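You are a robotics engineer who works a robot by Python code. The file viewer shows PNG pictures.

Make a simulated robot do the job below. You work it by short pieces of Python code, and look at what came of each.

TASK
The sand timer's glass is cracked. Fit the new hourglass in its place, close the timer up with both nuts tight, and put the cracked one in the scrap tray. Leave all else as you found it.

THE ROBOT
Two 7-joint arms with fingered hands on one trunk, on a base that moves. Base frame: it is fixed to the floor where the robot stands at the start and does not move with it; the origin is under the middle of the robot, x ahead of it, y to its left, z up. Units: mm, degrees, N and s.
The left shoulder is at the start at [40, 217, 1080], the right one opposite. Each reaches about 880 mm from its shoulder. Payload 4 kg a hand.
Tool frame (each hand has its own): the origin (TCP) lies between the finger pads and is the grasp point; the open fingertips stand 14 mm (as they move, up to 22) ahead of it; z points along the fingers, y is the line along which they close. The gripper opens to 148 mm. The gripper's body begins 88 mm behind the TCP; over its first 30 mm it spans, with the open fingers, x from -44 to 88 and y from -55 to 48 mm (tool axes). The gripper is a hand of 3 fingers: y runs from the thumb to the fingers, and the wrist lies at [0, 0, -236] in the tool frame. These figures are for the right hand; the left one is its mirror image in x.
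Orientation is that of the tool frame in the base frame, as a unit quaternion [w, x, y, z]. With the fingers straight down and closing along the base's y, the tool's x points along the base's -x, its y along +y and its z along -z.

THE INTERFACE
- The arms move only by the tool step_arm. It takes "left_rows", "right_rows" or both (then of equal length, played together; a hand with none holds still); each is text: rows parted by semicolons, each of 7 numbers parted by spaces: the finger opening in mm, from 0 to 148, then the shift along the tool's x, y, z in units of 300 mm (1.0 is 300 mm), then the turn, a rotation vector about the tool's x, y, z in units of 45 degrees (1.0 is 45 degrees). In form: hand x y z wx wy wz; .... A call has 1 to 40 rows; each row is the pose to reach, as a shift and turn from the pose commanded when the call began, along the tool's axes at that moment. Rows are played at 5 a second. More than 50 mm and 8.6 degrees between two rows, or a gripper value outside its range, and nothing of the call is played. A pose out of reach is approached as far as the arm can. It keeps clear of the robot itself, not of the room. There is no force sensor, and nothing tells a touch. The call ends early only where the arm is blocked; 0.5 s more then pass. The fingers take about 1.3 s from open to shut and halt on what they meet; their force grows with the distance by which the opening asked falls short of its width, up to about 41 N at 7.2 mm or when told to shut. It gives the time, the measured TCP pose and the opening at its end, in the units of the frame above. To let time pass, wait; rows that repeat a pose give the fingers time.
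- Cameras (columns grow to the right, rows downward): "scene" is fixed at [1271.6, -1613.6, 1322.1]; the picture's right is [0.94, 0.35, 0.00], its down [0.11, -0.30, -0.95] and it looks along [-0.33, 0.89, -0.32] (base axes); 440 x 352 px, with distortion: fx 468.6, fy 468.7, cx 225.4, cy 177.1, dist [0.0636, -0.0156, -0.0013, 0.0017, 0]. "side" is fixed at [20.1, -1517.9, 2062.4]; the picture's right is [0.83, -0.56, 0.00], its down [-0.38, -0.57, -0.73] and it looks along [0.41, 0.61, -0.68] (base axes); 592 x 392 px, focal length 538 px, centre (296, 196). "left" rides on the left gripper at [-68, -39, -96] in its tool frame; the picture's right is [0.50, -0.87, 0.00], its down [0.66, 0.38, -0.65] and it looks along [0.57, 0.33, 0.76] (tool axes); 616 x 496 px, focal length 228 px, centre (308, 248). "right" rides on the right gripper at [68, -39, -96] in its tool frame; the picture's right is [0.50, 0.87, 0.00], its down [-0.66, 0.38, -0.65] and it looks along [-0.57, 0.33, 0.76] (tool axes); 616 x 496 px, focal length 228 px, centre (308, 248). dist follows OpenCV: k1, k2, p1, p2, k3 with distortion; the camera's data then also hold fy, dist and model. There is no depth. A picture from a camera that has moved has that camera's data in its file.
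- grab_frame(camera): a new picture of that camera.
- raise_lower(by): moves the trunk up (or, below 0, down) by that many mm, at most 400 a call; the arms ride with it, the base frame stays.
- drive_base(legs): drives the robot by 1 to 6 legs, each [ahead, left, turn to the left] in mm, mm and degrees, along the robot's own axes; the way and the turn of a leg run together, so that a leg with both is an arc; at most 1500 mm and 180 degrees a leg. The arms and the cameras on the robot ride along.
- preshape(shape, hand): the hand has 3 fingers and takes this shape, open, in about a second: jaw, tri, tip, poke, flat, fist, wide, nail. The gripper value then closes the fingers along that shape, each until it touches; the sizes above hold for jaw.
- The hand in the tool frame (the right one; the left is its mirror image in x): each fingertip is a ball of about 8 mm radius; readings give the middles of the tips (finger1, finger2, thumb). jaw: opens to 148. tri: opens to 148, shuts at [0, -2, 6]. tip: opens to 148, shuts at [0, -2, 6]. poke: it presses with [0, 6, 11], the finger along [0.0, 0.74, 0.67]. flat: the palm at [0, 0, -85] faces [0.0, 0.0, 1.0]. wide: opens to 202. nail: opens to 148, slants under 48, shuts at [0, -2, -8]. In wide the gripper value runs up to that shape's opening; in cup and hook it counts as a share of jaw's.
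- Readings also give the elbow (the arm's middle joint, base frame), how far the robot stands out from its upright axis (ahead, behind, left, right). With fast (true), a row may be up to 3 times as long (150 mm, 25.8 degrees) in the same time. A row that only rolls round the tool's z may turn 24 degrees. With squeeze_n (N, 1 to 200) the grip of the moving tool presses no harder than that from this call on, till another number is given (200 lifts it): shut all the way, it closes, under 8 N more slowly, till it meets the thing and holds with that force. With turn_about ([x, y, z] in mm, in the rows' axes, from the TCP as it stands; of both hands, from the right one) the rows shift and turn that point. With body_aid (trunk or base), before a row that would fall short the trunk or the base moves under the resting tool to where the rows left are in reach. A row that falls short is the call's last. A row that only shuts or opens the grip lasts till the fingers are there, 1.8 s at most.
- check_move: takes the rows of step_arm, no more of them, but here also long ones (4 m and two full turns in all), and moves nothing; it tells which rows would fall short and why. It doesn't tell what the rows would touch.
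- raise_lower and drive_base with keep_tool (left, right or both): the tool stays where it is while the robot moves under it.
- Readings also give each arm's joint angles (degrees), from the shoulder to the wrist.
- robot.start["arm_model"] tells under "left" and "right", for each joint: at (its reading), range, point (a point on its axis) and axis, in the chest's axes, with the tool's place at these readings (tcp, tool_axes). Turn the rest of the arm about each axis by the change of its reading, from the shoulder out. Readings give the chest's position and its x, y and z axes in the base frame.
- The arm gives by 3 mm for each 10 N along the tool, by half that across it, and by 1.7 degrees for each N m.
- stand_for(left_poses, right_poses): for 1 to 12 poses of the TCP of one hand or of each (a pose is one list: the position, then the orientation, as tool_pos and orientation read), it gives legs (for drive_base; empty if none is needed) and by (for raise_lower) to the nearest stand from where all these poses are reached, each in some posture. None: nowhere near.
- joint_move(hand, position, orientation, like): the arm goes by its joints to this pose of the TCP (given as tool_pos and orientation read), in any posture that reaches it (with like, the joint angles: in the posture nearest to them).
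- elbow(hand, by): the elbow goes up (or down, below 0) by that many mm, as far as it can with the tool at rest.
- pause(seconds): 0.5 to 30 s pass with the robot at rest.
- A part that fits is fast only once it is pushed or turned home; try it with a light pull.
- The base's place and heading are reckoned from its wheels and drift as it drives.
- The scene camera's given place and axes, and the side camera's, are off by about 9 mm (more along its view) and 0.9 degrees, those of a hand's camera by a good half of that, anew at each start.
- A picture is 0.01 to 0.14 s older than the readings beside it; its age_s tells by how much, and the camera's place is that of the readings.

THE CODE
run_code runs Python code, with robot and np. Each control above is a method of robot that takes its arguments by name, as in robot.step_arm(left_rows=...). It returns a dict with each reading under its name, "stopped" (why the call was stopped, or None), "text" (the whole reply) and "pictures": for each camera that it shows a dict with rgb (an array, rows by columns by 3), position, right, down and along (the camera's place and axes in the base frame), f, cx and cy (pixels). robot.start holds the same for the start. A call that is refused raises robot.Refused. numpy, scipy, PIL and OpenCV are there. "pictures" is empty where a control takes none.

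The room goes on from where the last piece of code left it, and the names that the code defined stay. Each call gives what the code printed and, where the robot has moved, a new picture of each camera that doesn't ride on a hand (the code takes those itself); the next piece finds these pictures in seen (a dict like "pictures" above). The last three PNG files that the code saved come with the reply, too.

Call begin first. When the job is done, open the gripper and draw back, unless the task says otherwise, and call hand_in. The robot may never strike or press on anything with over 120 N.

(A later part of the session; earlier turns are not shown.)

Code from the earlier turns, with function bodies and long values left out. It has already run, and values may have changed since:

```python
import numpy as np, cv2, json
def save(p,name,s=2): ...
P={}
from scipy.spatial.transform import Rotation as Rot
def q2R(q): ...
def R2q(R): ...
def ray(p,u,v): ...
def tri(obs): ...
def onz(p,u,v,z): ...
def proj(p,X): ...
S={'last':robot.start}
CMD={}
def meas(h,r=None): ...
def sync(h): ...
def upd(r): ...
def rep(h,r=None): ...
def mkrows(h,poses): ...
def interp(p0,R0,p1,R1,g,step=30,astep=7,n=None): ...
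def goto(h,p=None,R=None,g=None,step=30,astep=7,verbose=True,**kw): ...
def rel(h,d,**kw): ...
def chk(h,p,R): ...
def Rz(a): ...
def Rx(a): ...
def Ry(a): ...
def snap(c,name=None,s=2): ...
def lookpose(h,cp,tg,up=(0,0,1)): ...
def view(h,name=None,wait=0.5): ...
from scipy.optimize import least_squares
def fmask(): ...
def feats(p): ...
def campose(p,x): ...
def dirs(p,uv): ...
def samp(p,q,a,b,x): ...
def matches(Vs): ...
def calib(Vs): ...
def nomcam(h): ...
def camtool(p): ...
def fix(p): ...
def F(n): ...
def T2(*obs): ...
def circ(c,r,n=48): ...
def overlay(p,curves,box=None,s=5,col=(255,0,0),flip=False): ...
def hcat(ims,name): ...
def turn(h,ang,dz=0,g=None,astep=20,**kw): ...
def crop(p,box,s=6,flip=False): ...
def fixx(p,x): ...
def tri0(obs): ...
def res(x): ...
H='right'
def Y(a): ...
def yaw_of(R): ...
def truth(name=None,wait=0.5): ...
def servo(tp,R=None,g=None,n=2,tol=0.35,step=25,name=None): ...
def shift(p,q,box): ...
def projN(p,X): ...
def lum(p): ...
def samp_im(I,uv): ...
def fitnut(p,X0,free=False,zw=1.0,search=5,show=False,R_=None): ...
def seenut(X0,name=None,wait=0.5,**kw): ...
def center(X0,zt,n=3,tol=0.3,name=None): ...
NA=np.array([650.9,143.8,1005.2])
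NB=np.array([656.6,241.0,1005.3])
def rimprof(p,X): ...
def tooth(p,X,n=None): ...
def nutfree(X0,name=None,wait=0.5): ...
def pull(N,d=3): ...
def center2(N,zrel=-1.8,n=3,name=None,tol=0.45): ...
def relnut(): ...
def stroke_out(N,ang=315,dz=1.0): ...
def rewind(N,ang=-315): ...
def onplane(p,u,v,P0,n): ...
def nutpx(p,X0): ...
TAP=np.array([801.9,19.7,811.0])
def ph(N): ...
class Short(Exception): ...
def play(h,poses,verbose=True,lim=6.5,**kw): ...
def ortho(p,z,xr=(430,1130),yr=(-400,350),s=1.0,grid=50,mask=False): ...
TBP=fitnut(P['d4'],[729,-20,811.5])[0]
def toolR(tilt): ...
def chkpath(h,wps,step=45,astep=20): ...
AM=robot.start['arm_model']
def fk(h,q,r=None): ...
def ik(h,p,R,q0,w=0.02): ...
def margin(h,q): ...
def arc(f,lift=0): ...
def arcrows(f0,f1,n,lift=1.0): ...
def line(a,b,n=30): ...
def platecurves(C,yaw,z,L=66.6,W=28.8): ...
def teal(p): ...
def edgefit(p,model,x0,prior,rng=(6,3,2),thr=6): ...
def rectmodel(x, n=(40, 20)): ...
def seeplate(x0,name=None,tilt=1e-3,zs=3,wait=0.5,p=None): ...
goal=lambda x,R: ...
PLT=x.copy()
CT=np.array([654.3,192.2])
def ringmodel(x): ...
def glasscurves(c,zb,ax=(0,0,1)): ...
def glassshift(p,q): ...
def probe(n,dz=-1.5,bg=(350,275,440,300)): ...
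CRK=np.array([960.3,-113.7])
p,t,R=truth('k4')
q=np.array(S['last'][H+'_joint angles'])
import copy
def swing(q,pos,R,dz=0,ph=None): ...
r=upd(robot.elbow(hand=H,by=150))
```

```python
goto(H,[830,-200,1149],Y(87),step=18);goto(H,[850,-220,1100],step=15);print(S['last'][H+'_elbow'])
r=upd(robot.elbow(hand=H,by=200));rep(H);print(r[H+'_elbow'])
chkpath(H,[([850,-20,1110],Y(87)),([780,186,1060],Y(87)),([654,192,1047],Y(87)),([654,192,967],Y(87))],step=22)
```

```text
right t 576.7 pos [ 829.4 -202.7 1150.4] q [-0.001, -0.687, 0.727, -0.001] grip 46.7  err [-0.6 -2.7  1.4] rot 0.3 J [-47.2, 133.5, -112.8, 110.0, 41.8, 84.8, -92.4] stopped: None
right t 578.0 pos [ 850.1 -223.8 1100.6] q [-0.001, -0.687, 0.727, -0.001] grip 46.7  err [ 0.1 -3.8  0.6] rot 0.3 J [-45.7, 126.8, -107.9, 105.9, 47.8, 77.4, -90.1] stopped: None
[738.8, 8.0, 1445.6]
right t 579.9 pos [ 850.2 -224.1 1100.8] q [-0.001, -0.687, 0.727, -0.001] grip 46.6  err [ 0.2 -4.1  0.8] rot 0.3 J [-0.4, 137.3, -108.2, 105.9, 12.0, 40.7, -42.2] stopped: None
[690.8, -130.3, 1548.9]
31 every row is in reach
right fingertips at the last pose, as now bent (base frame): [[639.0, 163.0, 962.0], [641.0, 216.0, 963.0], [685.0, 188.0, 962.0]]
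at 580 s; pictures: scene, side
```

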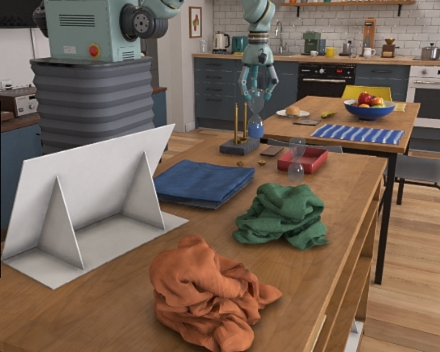

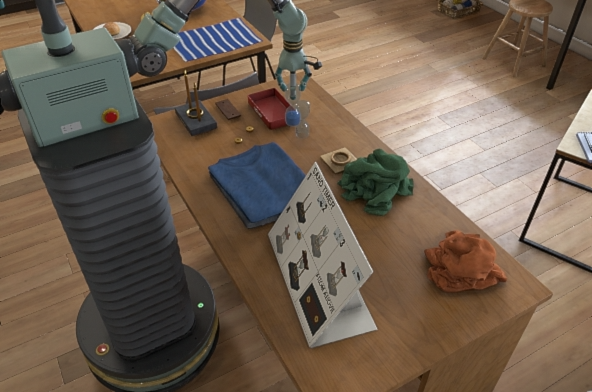

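```python
goto(H,[850,-20,1110],Y(87),step=22);goto(H,[775,186,1060],step=22);print(S['last'][H+'_elbow'])
r=upd(robot.raise_lower(by=-90,keep_tool='right'));sync(H);sync('left');rep(H);print(r['chest position'],r[H+'_elbow'])
chkpath(H,[([654,192,1047],Y(87)),([654,192,967],Y(87))],step=22)
```

```text
right t 582.3 pos [ 849.9  -21.4 1111.8] q [-0.002, -0.687, 0.727, -0.001] grip 46.7  err [-0.1 -1.4  1.8] rot 0.4 J [-24.8, 145.2, -75.9, 107.0, 16.4, 43.2, -21.2] stopped: None
right t 585.0 pos [ 776.   183.5 1059.5] q [-0.002, -0.686, 0.727, -0.001] grip 46.8  err [ 1.  -2.5 -0.5] rot 0.4 J [-36.3, 146.9, -36.7, 102.4, -8.8, 34.8, 33.7] stopped: None
[644.0, 76.7, 1522.4]
right t 587.2 pos [ 775.4  182.8 1061.4] q [-0.001, -0.688, 0.726, 0.001] grip 46.9  err [0. 0. 0.] rot 0.0 J [-20.9, 146.8, -34.9, 100.2, -31.4, 51.6, 44.6] stopped: None
[207.6, -136.2, 1209.6] [641.6, 6.5, 1479.1]
10 every row is in reach
right fingertips at the last pose, as now bent (base frame): [[639.0, 166.0, 960.0], [640.0, 220.0, 961.0], [685.0, 191.0, 961.0]]
at 587 s; pictures: scene, side
```

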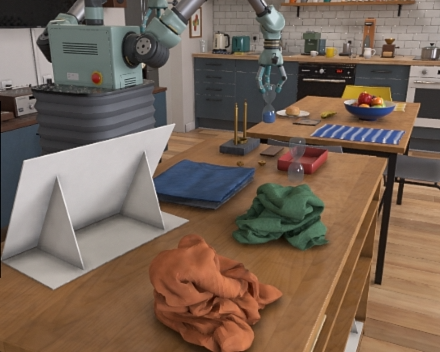

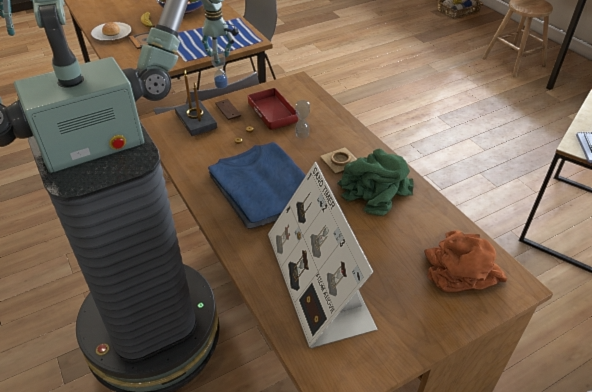

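```python
r=upd(robot.elbow(hand=H,by=-70));rep(H);print(r[H+'_elbow'])
p=servo([770,186,1047],Y(87),n=1,tol=1.0)
goto(H,[654.3,192.4,1047],step=12)
p,t,R=truth('k4');print(t)
def seering(p):
    x,md,k=edgefit(p,ringmodel,[*CT,841,27.9,31.4],[9,9,1e-3,0.05,0.05],rng=(3,1.5,1.5));t,R=camtool(p);return (x[:3]-t).round(2),x.round(1),md,k
def seeposts(p,x0=None):
    t,R=camtool(p)
    def m(x):
        u=Rz(x[3])@[1,0,0];tt=np.linspace(0,2*np.pi,40,endpoint=False);U=np.c_[np.cos(tt),np.sin(tt),0*tt];T=np.c_[-np.sin(tt),np.cos(tt),0*tt]
        return np.r_[x[:3]+48.8*u+5.7*U,x[:3]-48.8*u+5.7*U],np.r_[T,T]
    x,md,k=edgefit(p,m,x0 or [*CT,983,87],[9,9,0.7,3],rng=(3,2,1.5));return (x[:3]-t).round(2),x.round(1),md,k
for n in ['h1','h2','h3','h4','k4']: print(n,seering(P[n]),seeposts(P[n]))
```

```text
right t 589.0 pos [ 775.3  182.9 1061.1] q [-0.001, -0.688, 0.726, 0.001] grip 46.9  err [-0.1  0.1 -0.3] rot 0.0 J [-6.1, 124.8, -17.4, 100.2, -77.4, 75.2, 68.0] stopped: None
[731.0, -76.8, 1407.3]
servo err [0.42 0.19 1.  ] [-0.1  -0.3  -0.17] J [-8.0, 124.2, -16.5, 101.3, -78.3, 72.8, 70.9] it 1
right t 593.7 pos [ 655.4  192.1 1047.1] q [0.003, -0.687, 0.727, -0.003] grip 46.5  err [ 1.1 -0.3  0.1] rot 0.5 J [-12.7, 129.1, -5.2, 119.3, -80.4, 66.2, 96.1] stopped: None
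[ 653.92468554  190.96858867 1047.04685813]
h1 (array([-1.7000e-01,  7.0000e-01, -2.1023e+02]), array([653.6, 192.7, 841. ,  27.9,  31.4]), 0.24, 135) (array([ -0.  ,   0.64, -68.89]), array([653.7, 192.6, 982.3,  87. ]), 0.24, 62)
h2 (array([  -1.57,   -0.32, -126.79]), array([652.9, 192.6, 841. ,  28.4,  31.6]), 0.22, 118) (array([-0.64, -0.86, 16.51]), array([653.8, 192. , 984.3,  86.9]), 0.23, 55)
h3 (array([  -1.46,   -0.43, -126.59]), array([653. , 192.5, 841. ,  28.3,  31.7]), 0.25, 122) (array([-0.67, -0.94, 16.74]), array([653.8, 192. , 984.3,  87. ]), 0.21, 55)
h4 (array([  -0.27,   -0.35, -143.19]), array([654. , 192. , 841. ,  27.9,  31.4]), 0.23, 131) (array([-0.28, -0.12, -1.57]), array([654. , 192.2, 982.6,  86.4]), 0.13, 67)
k4 (array([ 5.0000e-02, -2.8000e-01, -2.0605e+02]), array([654. , 190.7, 841. ,  27.9,  31.4]), 0.24, 85) (array([ 1.140e+00, -2.000e-02, -6.417e+01]), array([655.1, 190.9, 982.9,  86. ]), 0.36, 64)
at 594 s; pictures: scene, side, k4.png
```

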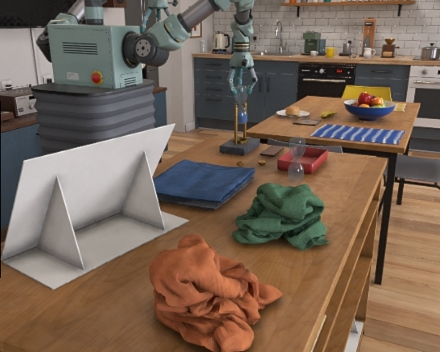

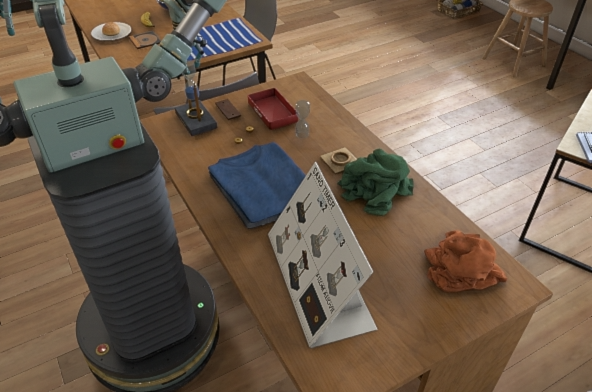

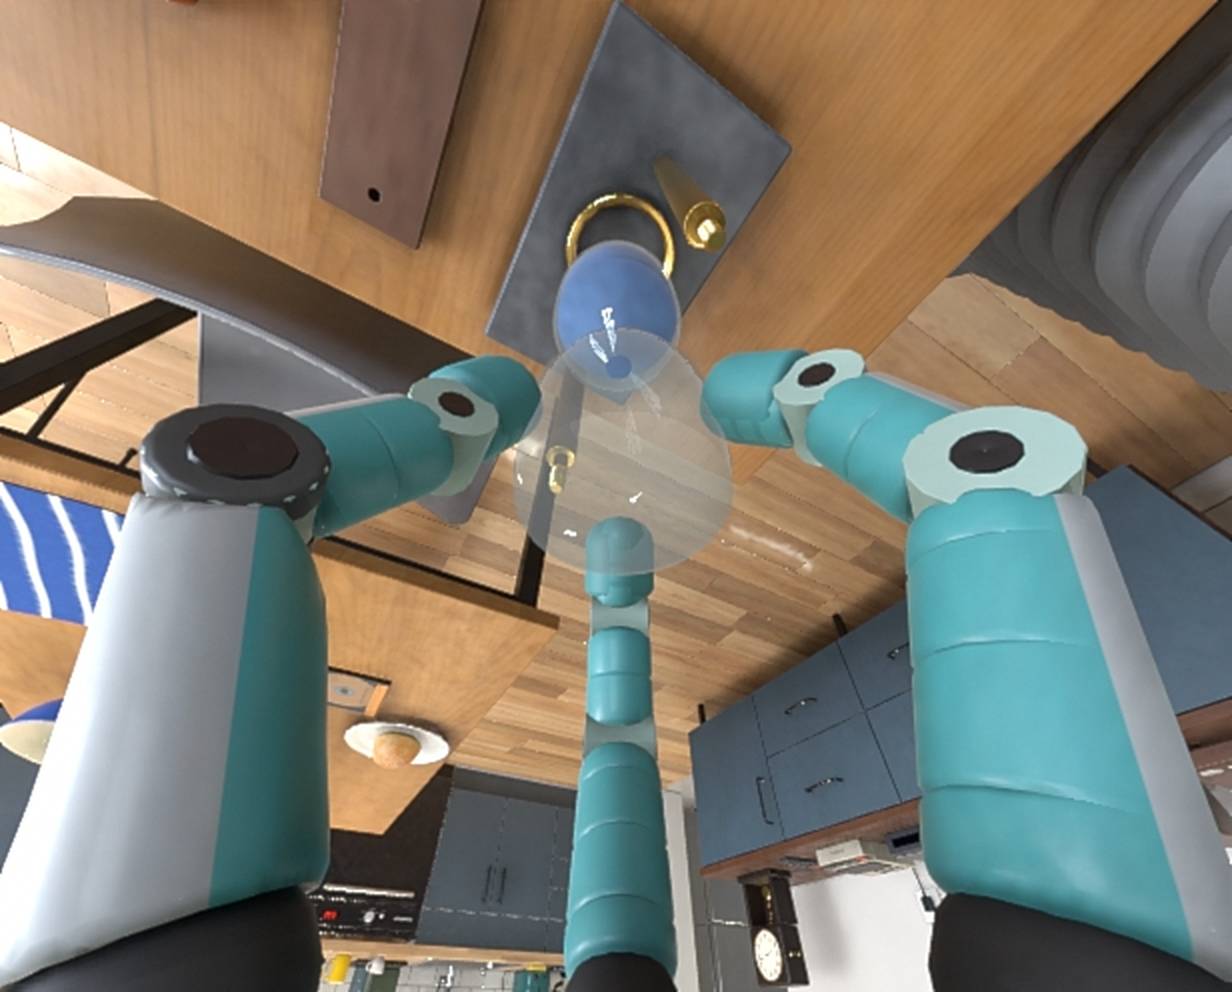

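```python
rel(H,[0,0,-62.5],step=8,verbose=False)
p,t,R=truth('k5');print(t.round(1),seering(p),seeposts(p))
hcat([crop(P[n],(265,95,355,195),7) for n in ['h4','k5']],'z.png')
```

```text
[654.3 192.6 984.6] (array([-4.2000e-01, -1.0000e-02, -1.4362e+02]), array([653.9, 192.6, 841. ,  29.6,  31.6]), 0.19, 92) (array([-0.3 ,  0.05, -1.15]), array([654. , 192.6, 983.5,  86.9]), 0.27, 61)
at 597 s; pictures: scene, side, k5.png, z.png
```

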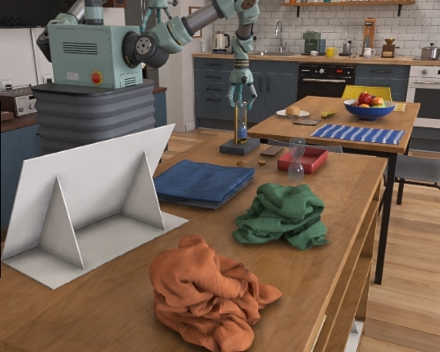

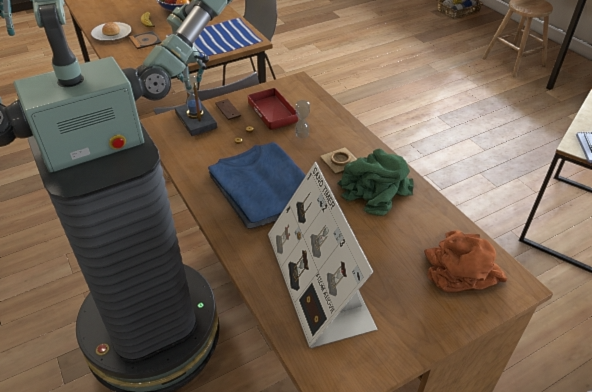

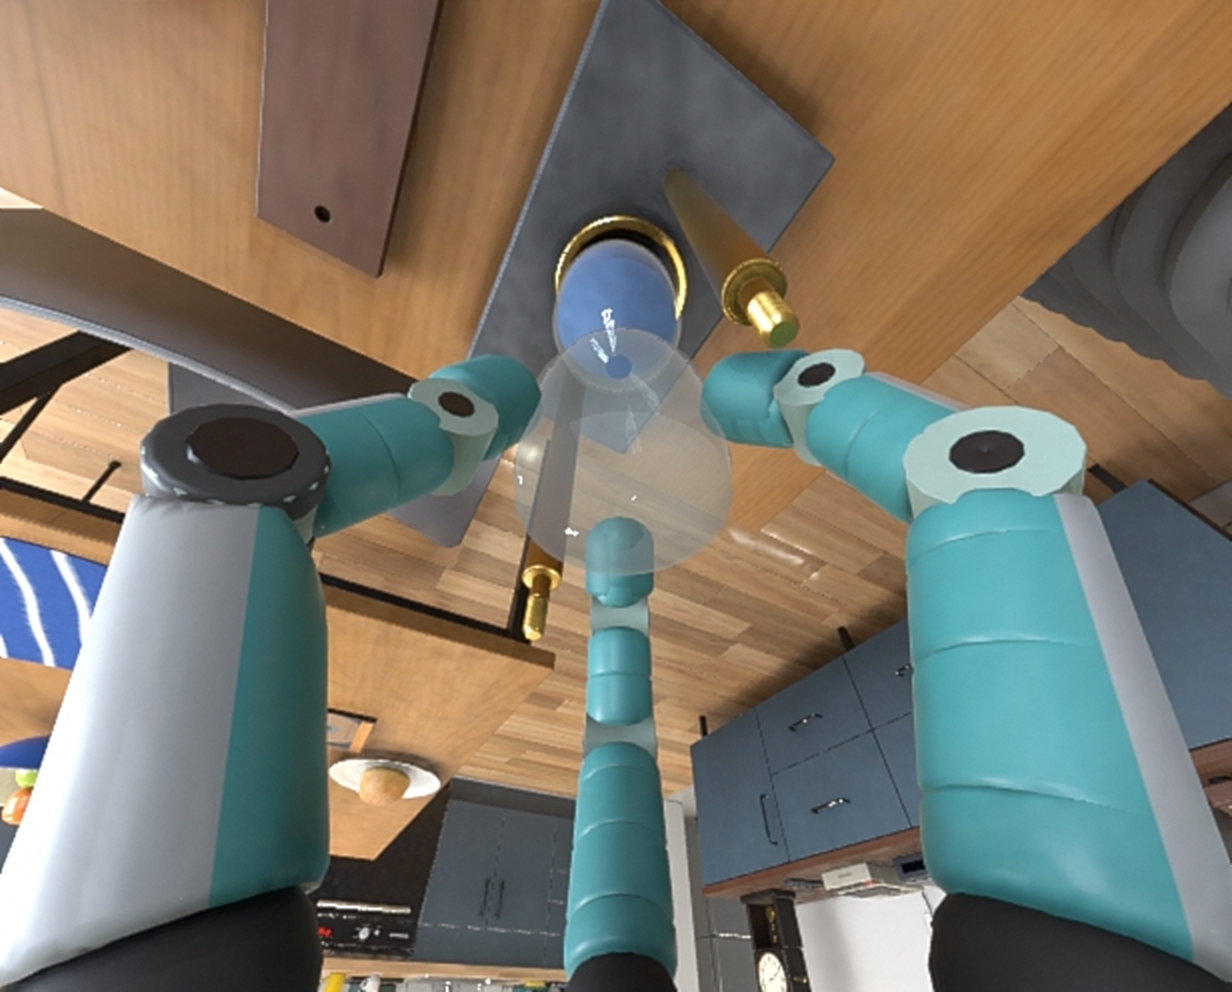

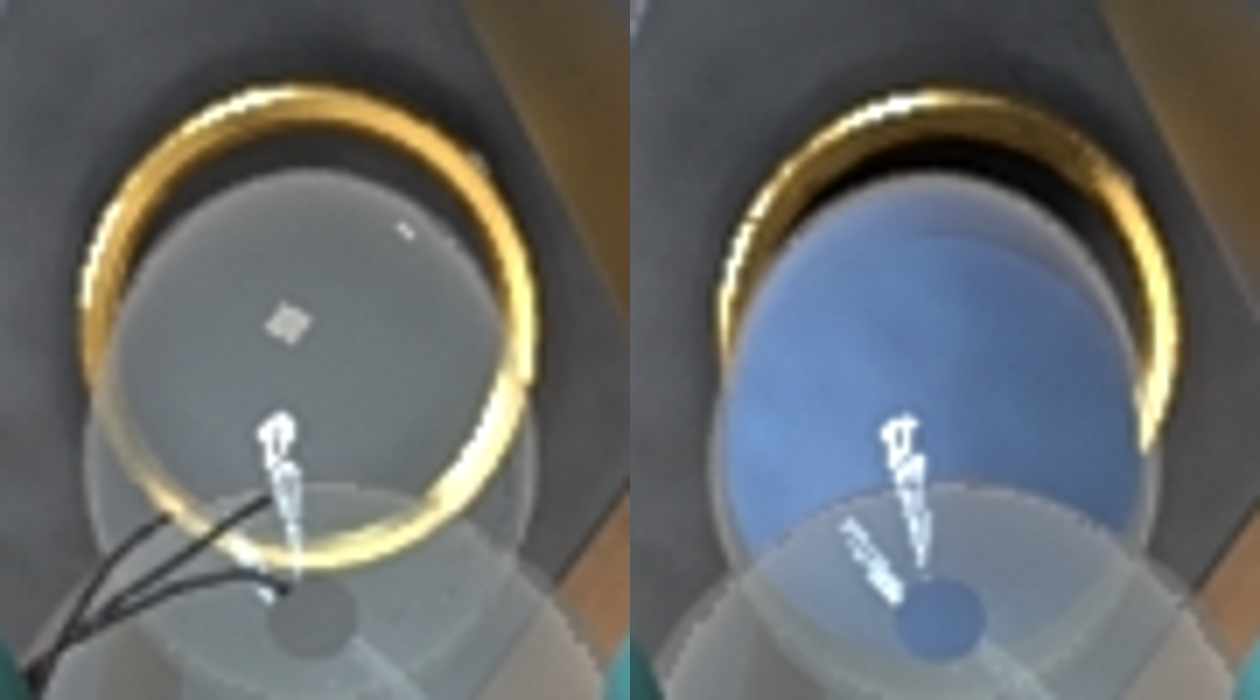

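```python
rt=np.array(p['right']);w=np.cross([0,0,-1],rt);w/=np.linalg.norm(w)
goto(H,CMD[H][0]+0.6*rt+[0,0,-3],Rot.from_rotvec(w*np.radians(0.65)).as_matrix()@CMD[H][1],verbose=False)
p,t,R=truth('k5');print(t.round(1),seeposts(p))
ims=[crop(p,(265,95,355,195),5)]
rel(H,[0,0,-6],step=1.5,verbose=False);p,t,R=truth('k6');print(t.round(1),seeposts(p),shift(P['k5'],p,(290,150,330,195)));ims.append(crop(p,(265,95,355,195),5))
ims.append(crop(P['h3'],(265,95,355,195),5));hcat(ims,'z.png')
```

```text
[653.9 192.6 980. ] (array([ 0.22, -0.15,  2.71]), array([654.1, 192.4, 982.7,  86.6]), 0.32, 62)
[655.  193.3 974.9] (array([ 0.06, -0.41,  8.71]), array([655. , 192.9, 983.6,  86.6]), 0.25, 56) (array([-0.03, -0.03]), 0.999)
at 600 s; pictures: scene, side, k5.png, k6.png, z.png
```

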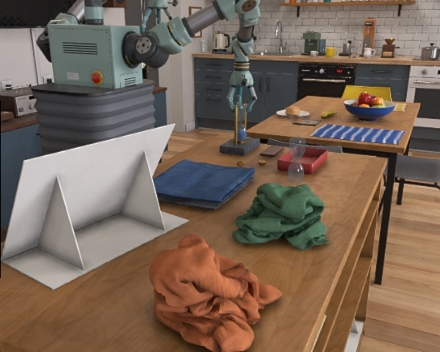

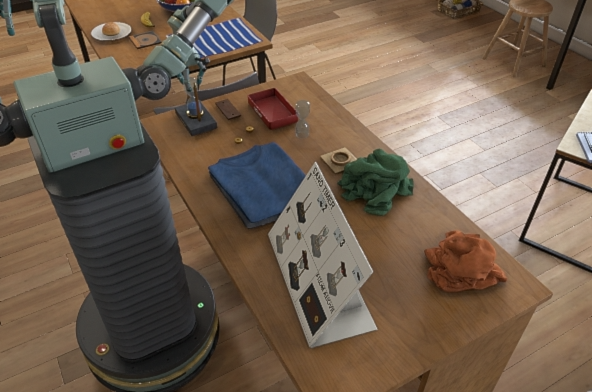

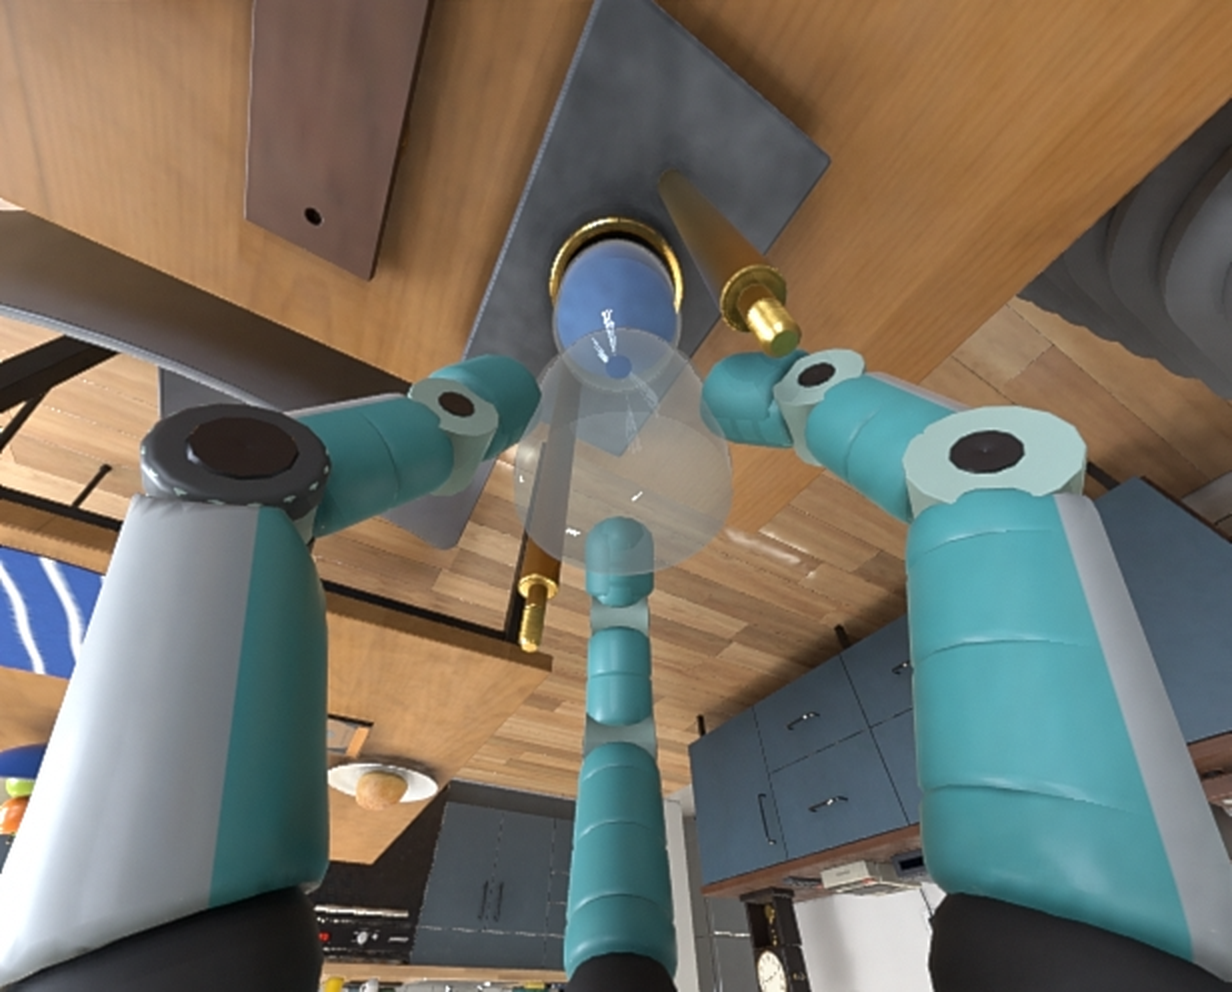

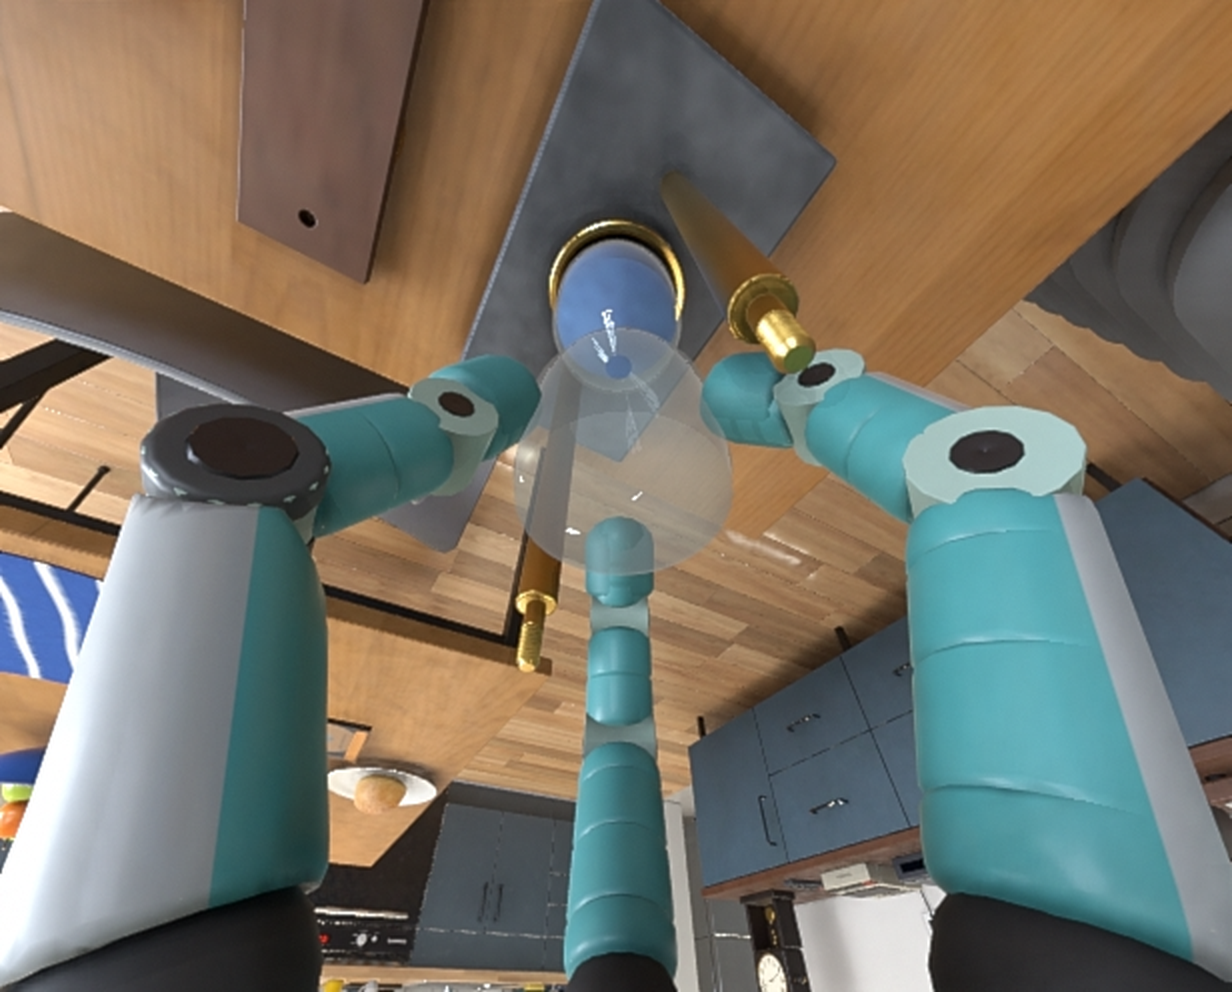

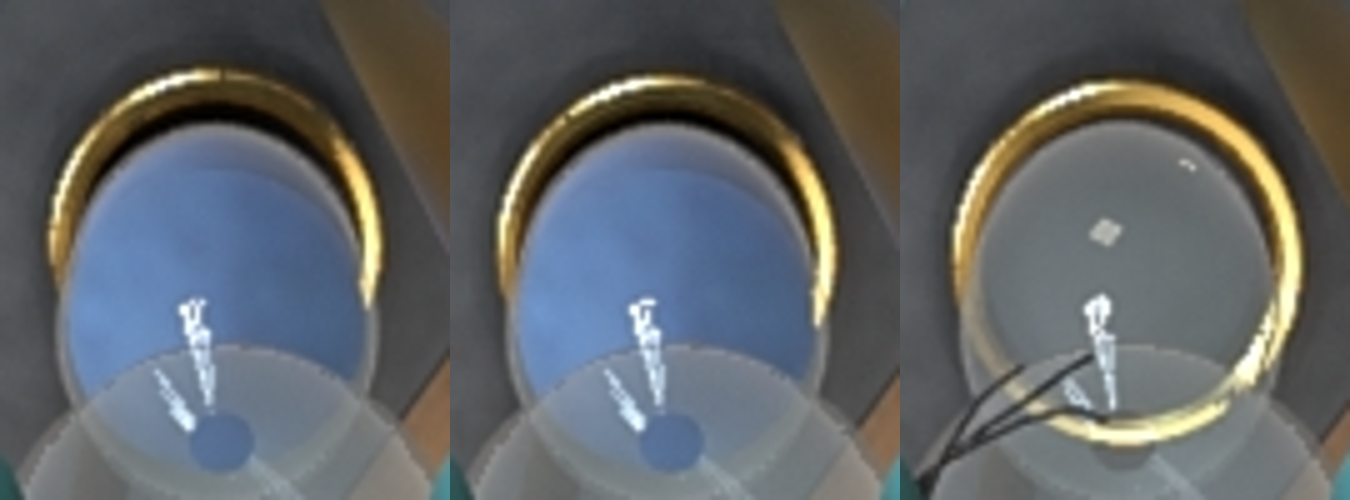

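```python
p0=P['k6']
for dz in [-4,-2,-1.5,-1.5,-1.2,-1.2]:
    rel(H,[0,0,dz],step=1.5,verbose=False);p,t,R=truth('k7')
    g=shift(p0,p,(290,150,330,195))[0]
    print(CMD[H][0][2].round(1),t.round(1),p['tool'][0][2],seeposts(p)[0],'glass',g,'stud',shift(P['h3'],p,(385,160,430,205))[0] if t[2]<970 else '')
    if g[1]>0.3: break
```

```text
971.5 [654.2 192.2 970.6] 971.3 [ 0.06 -0.67 13.  ] glass [ 0.03 -0.01] stud 
969.5 [654.5 192.6 969.4] 969.9 [-0.26 -0.53 15.12] glass [0.03 0.01] stud [-5.64 -3.38]
968.0 [655.6 191.4 966.4] 968.2 [-0.36  0.09 16.29] glass [ 0.06 -0.01] stud [-6.37 -0.76]
966.5 [653.7 192.2 967.9] 967.5 [ 1.12 -1.05 17.55] glass [0.37 0.07] stud [-3.68  1.38]
965.3 [653.3 192.2 967.5] 967.1 [ 0.84 -0.66 17.71] glass [0.08 0.18] stud [-4.65  1.75]
964.1 [654.5 193.  965.6] 967.8 [-0.68 -0.52 17.83] glass [0.67 0.36] stud [-2.36  2.06]
at 606 s; pictures: scene, side, k7.png
```

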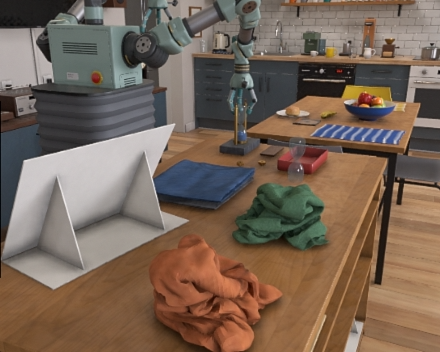

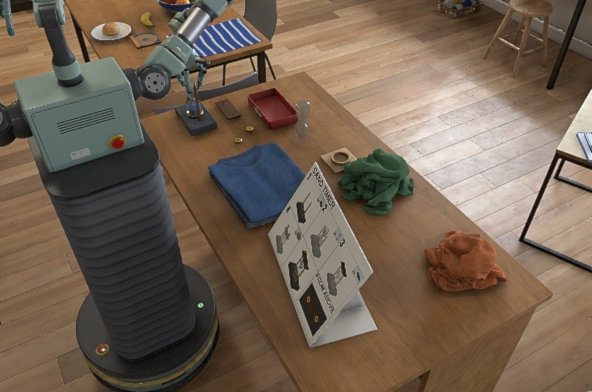

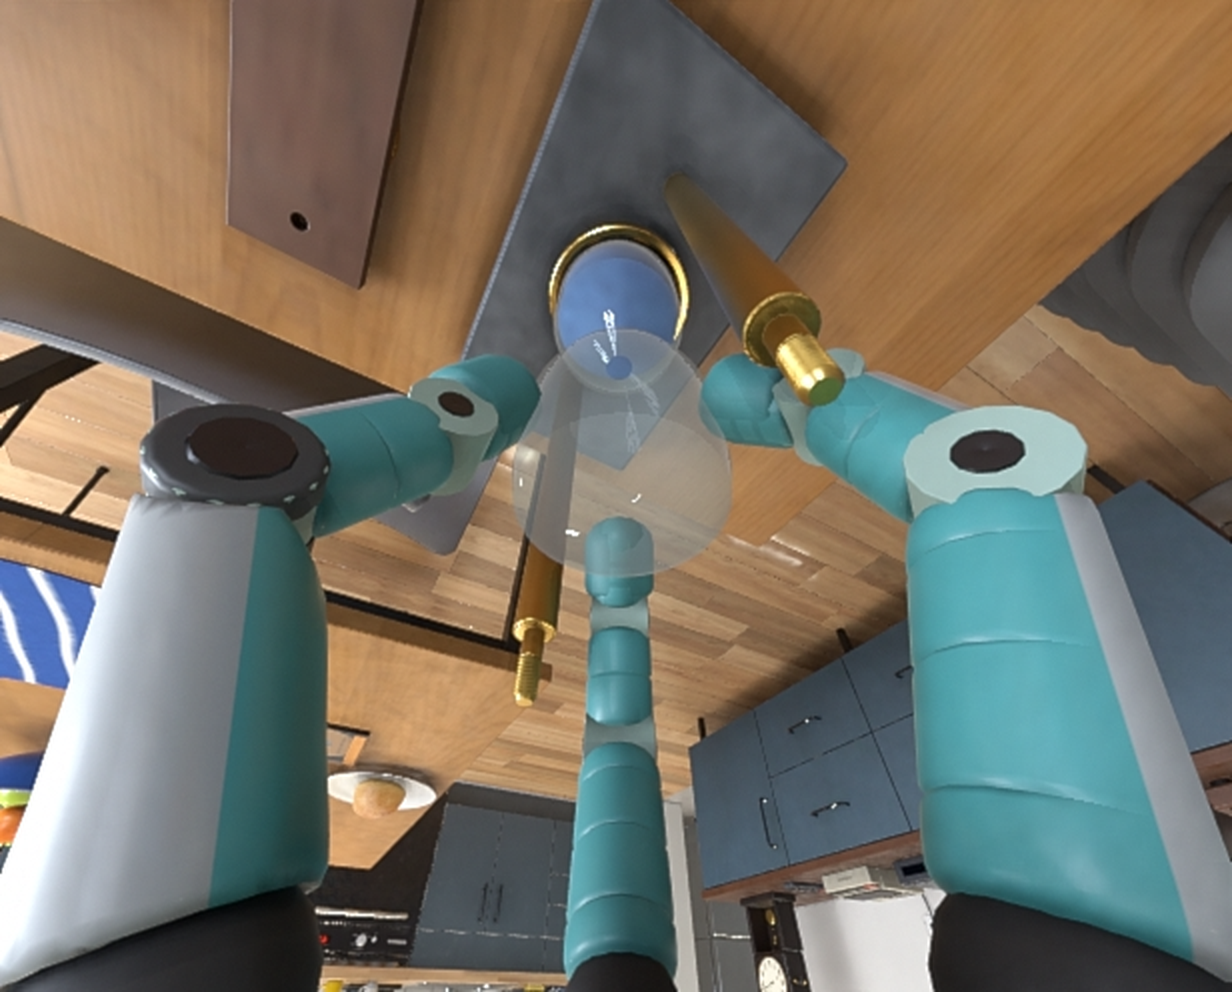

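```python
rel(H,[0,0,1.8],verbose=False)
pp,RR=CMD[H]
play(H,[(g,pp,RR) for g in [46,50,54,58,64,70,70]])
p,t,R=truth('k7',wait=0.8)
goto(H,pp+[0,0,26],Y(87),step=5,verbose=False);p,t,R=truth('k8');d,x,md,k=seeposts(p);print(d,x)
a=overlay(fix(p),glasscurves(x,830.5),s=4,col=(0,255,0))
d2,x2,_,_=seeposts(P['h2']);b=overlay(F('h2'),glasscurves(x2,830.5),s=4,col=(0,255,0));hcat([b,a],'ov.png')
rel(H,[0,0,55],step=10)
```

```text
right t 609.1 pos [654.7 192.7 966.8] q [-0.003, -0.687, 0.727, -0.001] grip 69.6  err [0.9 0.6 0.9] rot 0.5 J [-25.3, 125.0, -4.2, 120.5, -88.5, 55.4, 106.7] stopped: None
[ 0.33 -0.42 -6.42] [653.8 191.5 983.4  87.4]
right t 613.7 pos [ 654.2  193.3 1046.8] q [0.001, -0.687, 0.726, -0.002] grip 69.6  err [ 0.4  1.2 -0.1] rot 0.3 J [-12.9, 129.2, -5.1, 119.3, -80.1, 66.1, 96.1] stopped: None
at 614 s; pictures: scene, side, k7.png, k8.png, ov.png
```

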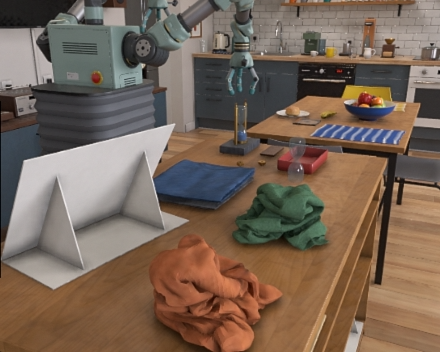

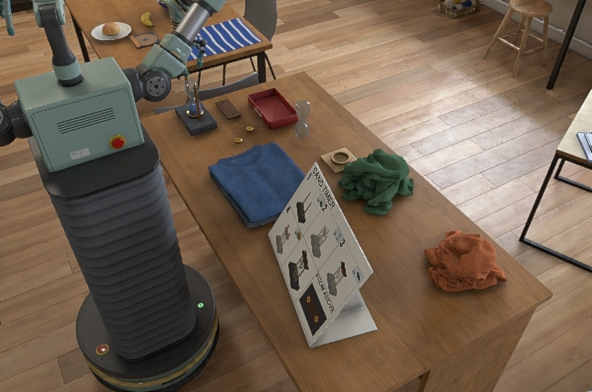

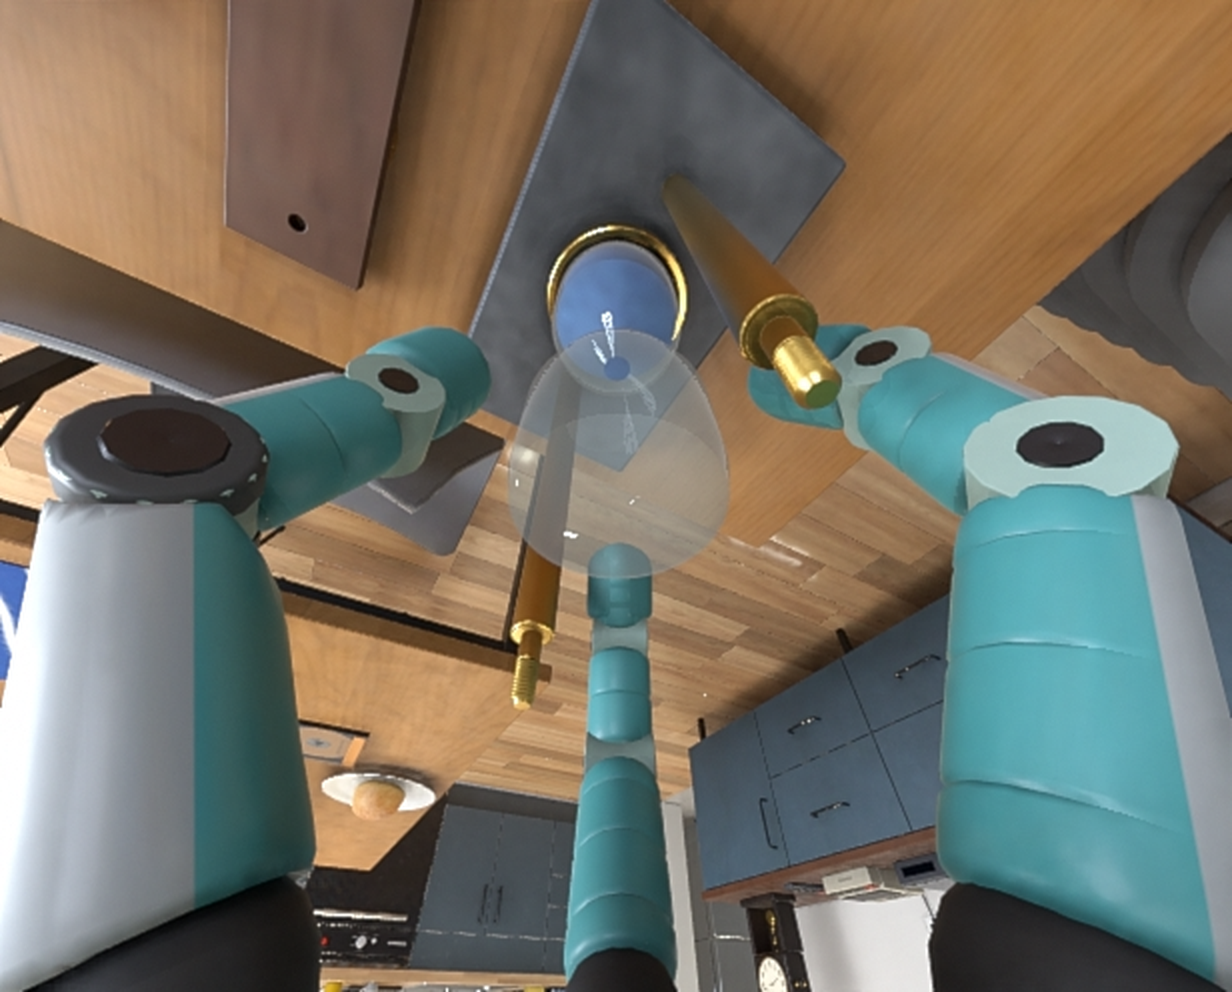

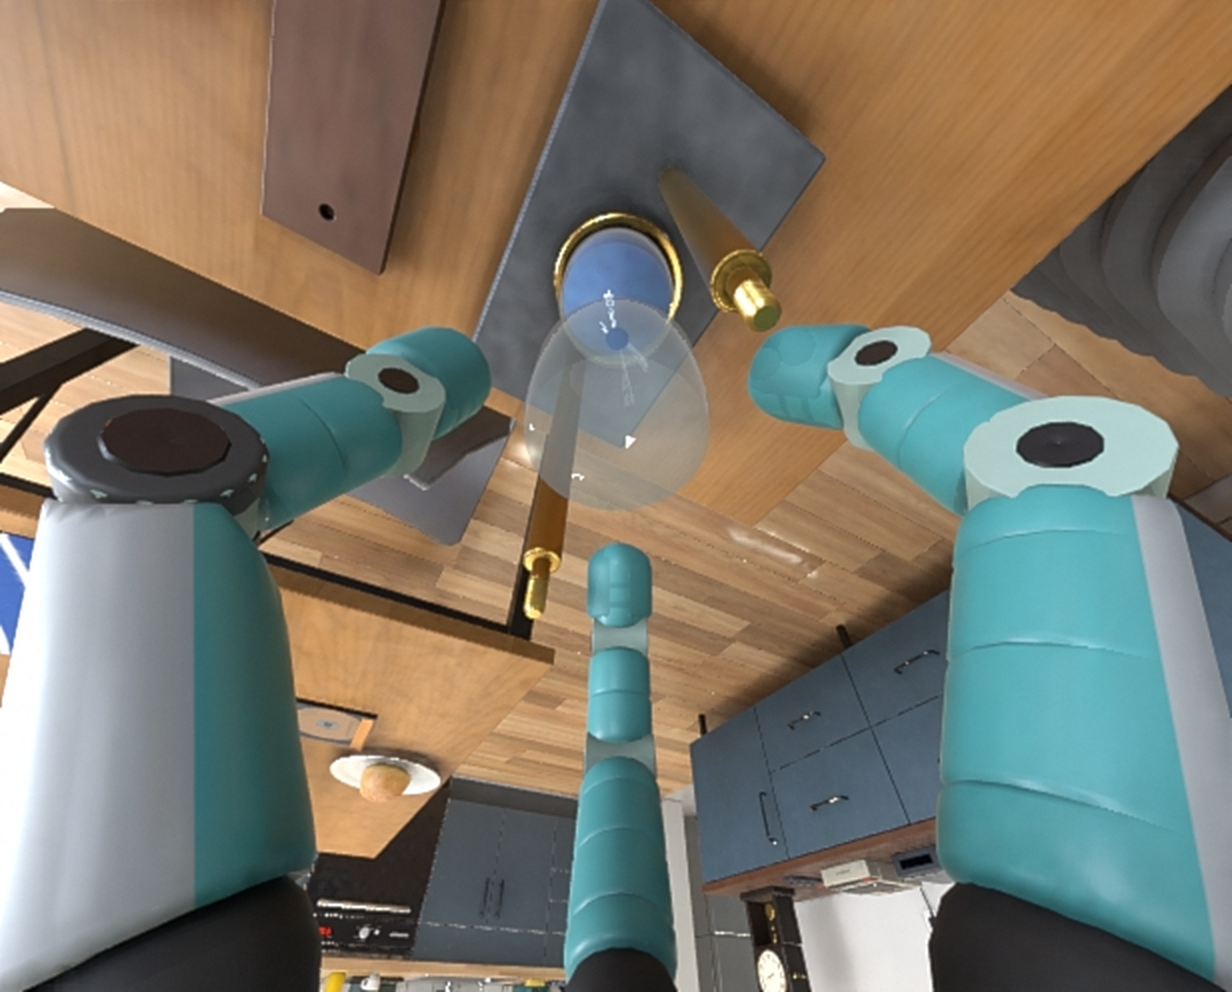

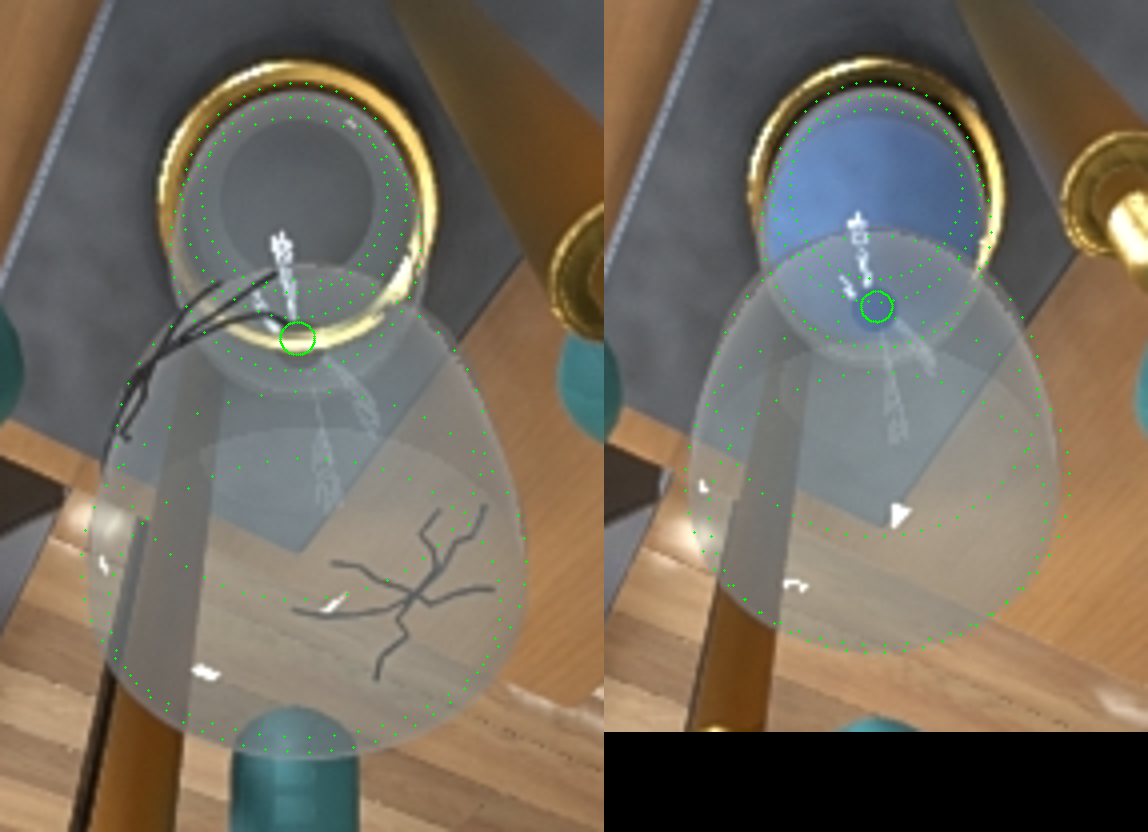

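```python
import inspect
print(PLT,CT,NA,NB,TAP,TBP,CRK)
snap('side')
print(S['last']['text'])
chkpath(H,[([782,186,1047],Y(87)),([782,186,880],Y(87)),([782,186,814],Y(87))])
```

```text
[7.95072420e+02 1.86236247e+02 8.13363465e+02 8.68603215e+01
 8.03814339e-06 2.27579567e-05 6.69999626e+01 2.91000872e+01] [654.3 192.2] [ 650.9  143.8 1005.2] [ 656.6  241.  1005.3] [801.9  19.7 811. ] [728.94534487 -20.42986729 811.50000246] [ 960.3 -113.7]
t: 613.7
left_tool_pos: [182.2, 396.6, 1266.5]
left_orientation: [-0.001, -0.691, 0.722, 0.0]
left_grip_width: 147.9
left_shape: jaw
left_fingertips: [[-71.4, 40.6, 6.2], [70.7, 40.9, 6.4], [0.2, -82.3, 5.7]]
left_joint angles: [126.2, 7.5, -102.8, 56.7, -103.0, 130.1, -87.8]
left_elbow: [-14.1, 209.2, 1421.2]
right_tool_pos: [654.2, 193.3, 1046.8]
right_orientation: [0.001, -0.687, 0.726, -0.002]
right_grip_width: 69.6
right_shape: tri
right_fingertips: [[37.0, 21.1, 6.3], [-37.3, 22.1, 5.5], [0.3, -43.4, 6.3]]
right_joint angles: [-12.9, 129.2, -5.1, 119.3, -80.1, 66.1, 96.1]
right_elbow: [711.2, -44.8, 1428.7]
right joints allow a turn about the tool's z of: [90.0, -260.0]
trunk travel left (down, up): [-381.0, 125.0]
robot x, y, heading: [204.4, -141.7, 87.4]
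stands out: [632.0, 276.0, 309.0, 582.0]
chest position: [207.6, -137.3, 1211.3]
chest axes: [[0.0458, 0.9989, -0.0038], [-0.999, 0.0458, 0.0016], [0.0017, 0.0037, 1.0]]
9 every row is in reach
right fingertips at the last pose, as now bent (base frame): [[761.0, 151.0, 809.0], [764.0, 225.0, 809.0], [827.0, 185.0, 809.0]]
at 614 s; pictures: scene, side
```

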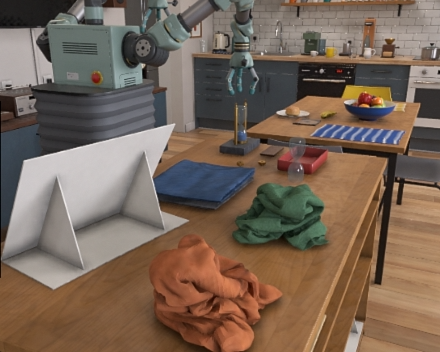

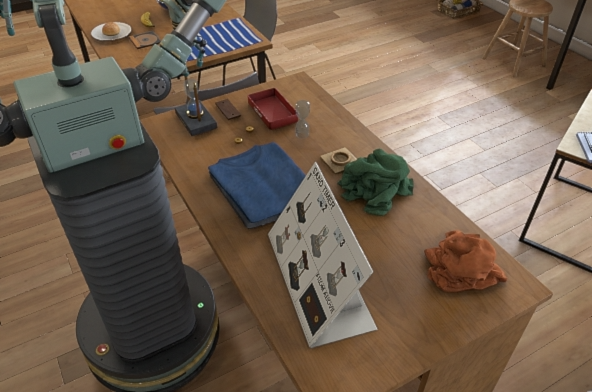

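```python
goto(H,[782,186,1047],Y(87),104,verbose=False)
goto(H,[782,186,880],Y(87),104)
p,x,t,R=seeplate(PLT[:4],'pa')
overlay(p,platecurves(x[:2],x[3],x[2]),'o.png') if False else None
```

```text
right t 617.0 pos [784.  187.5 881. ] q [0.001, -0.687, 0.726, -0.002] grip 101.5  err [2.  1.5 1. ] rot 0.3 J [-34.7, 111.6, -5.9, 97.8, -88.3, 55.0, 83.3] stopped: None
plate [794.61 187.13 811.6   86.89   0.     0.  ] 0.1 119 | in tool [ -0.57 -11.8   68.28] [-0.15 -0.05 -0.09] | tcp [782.6 187.3 879.8] [783.7 187.5 880.7] grip 101.5
at 618 s; pictures: scene, side, pa.png
```

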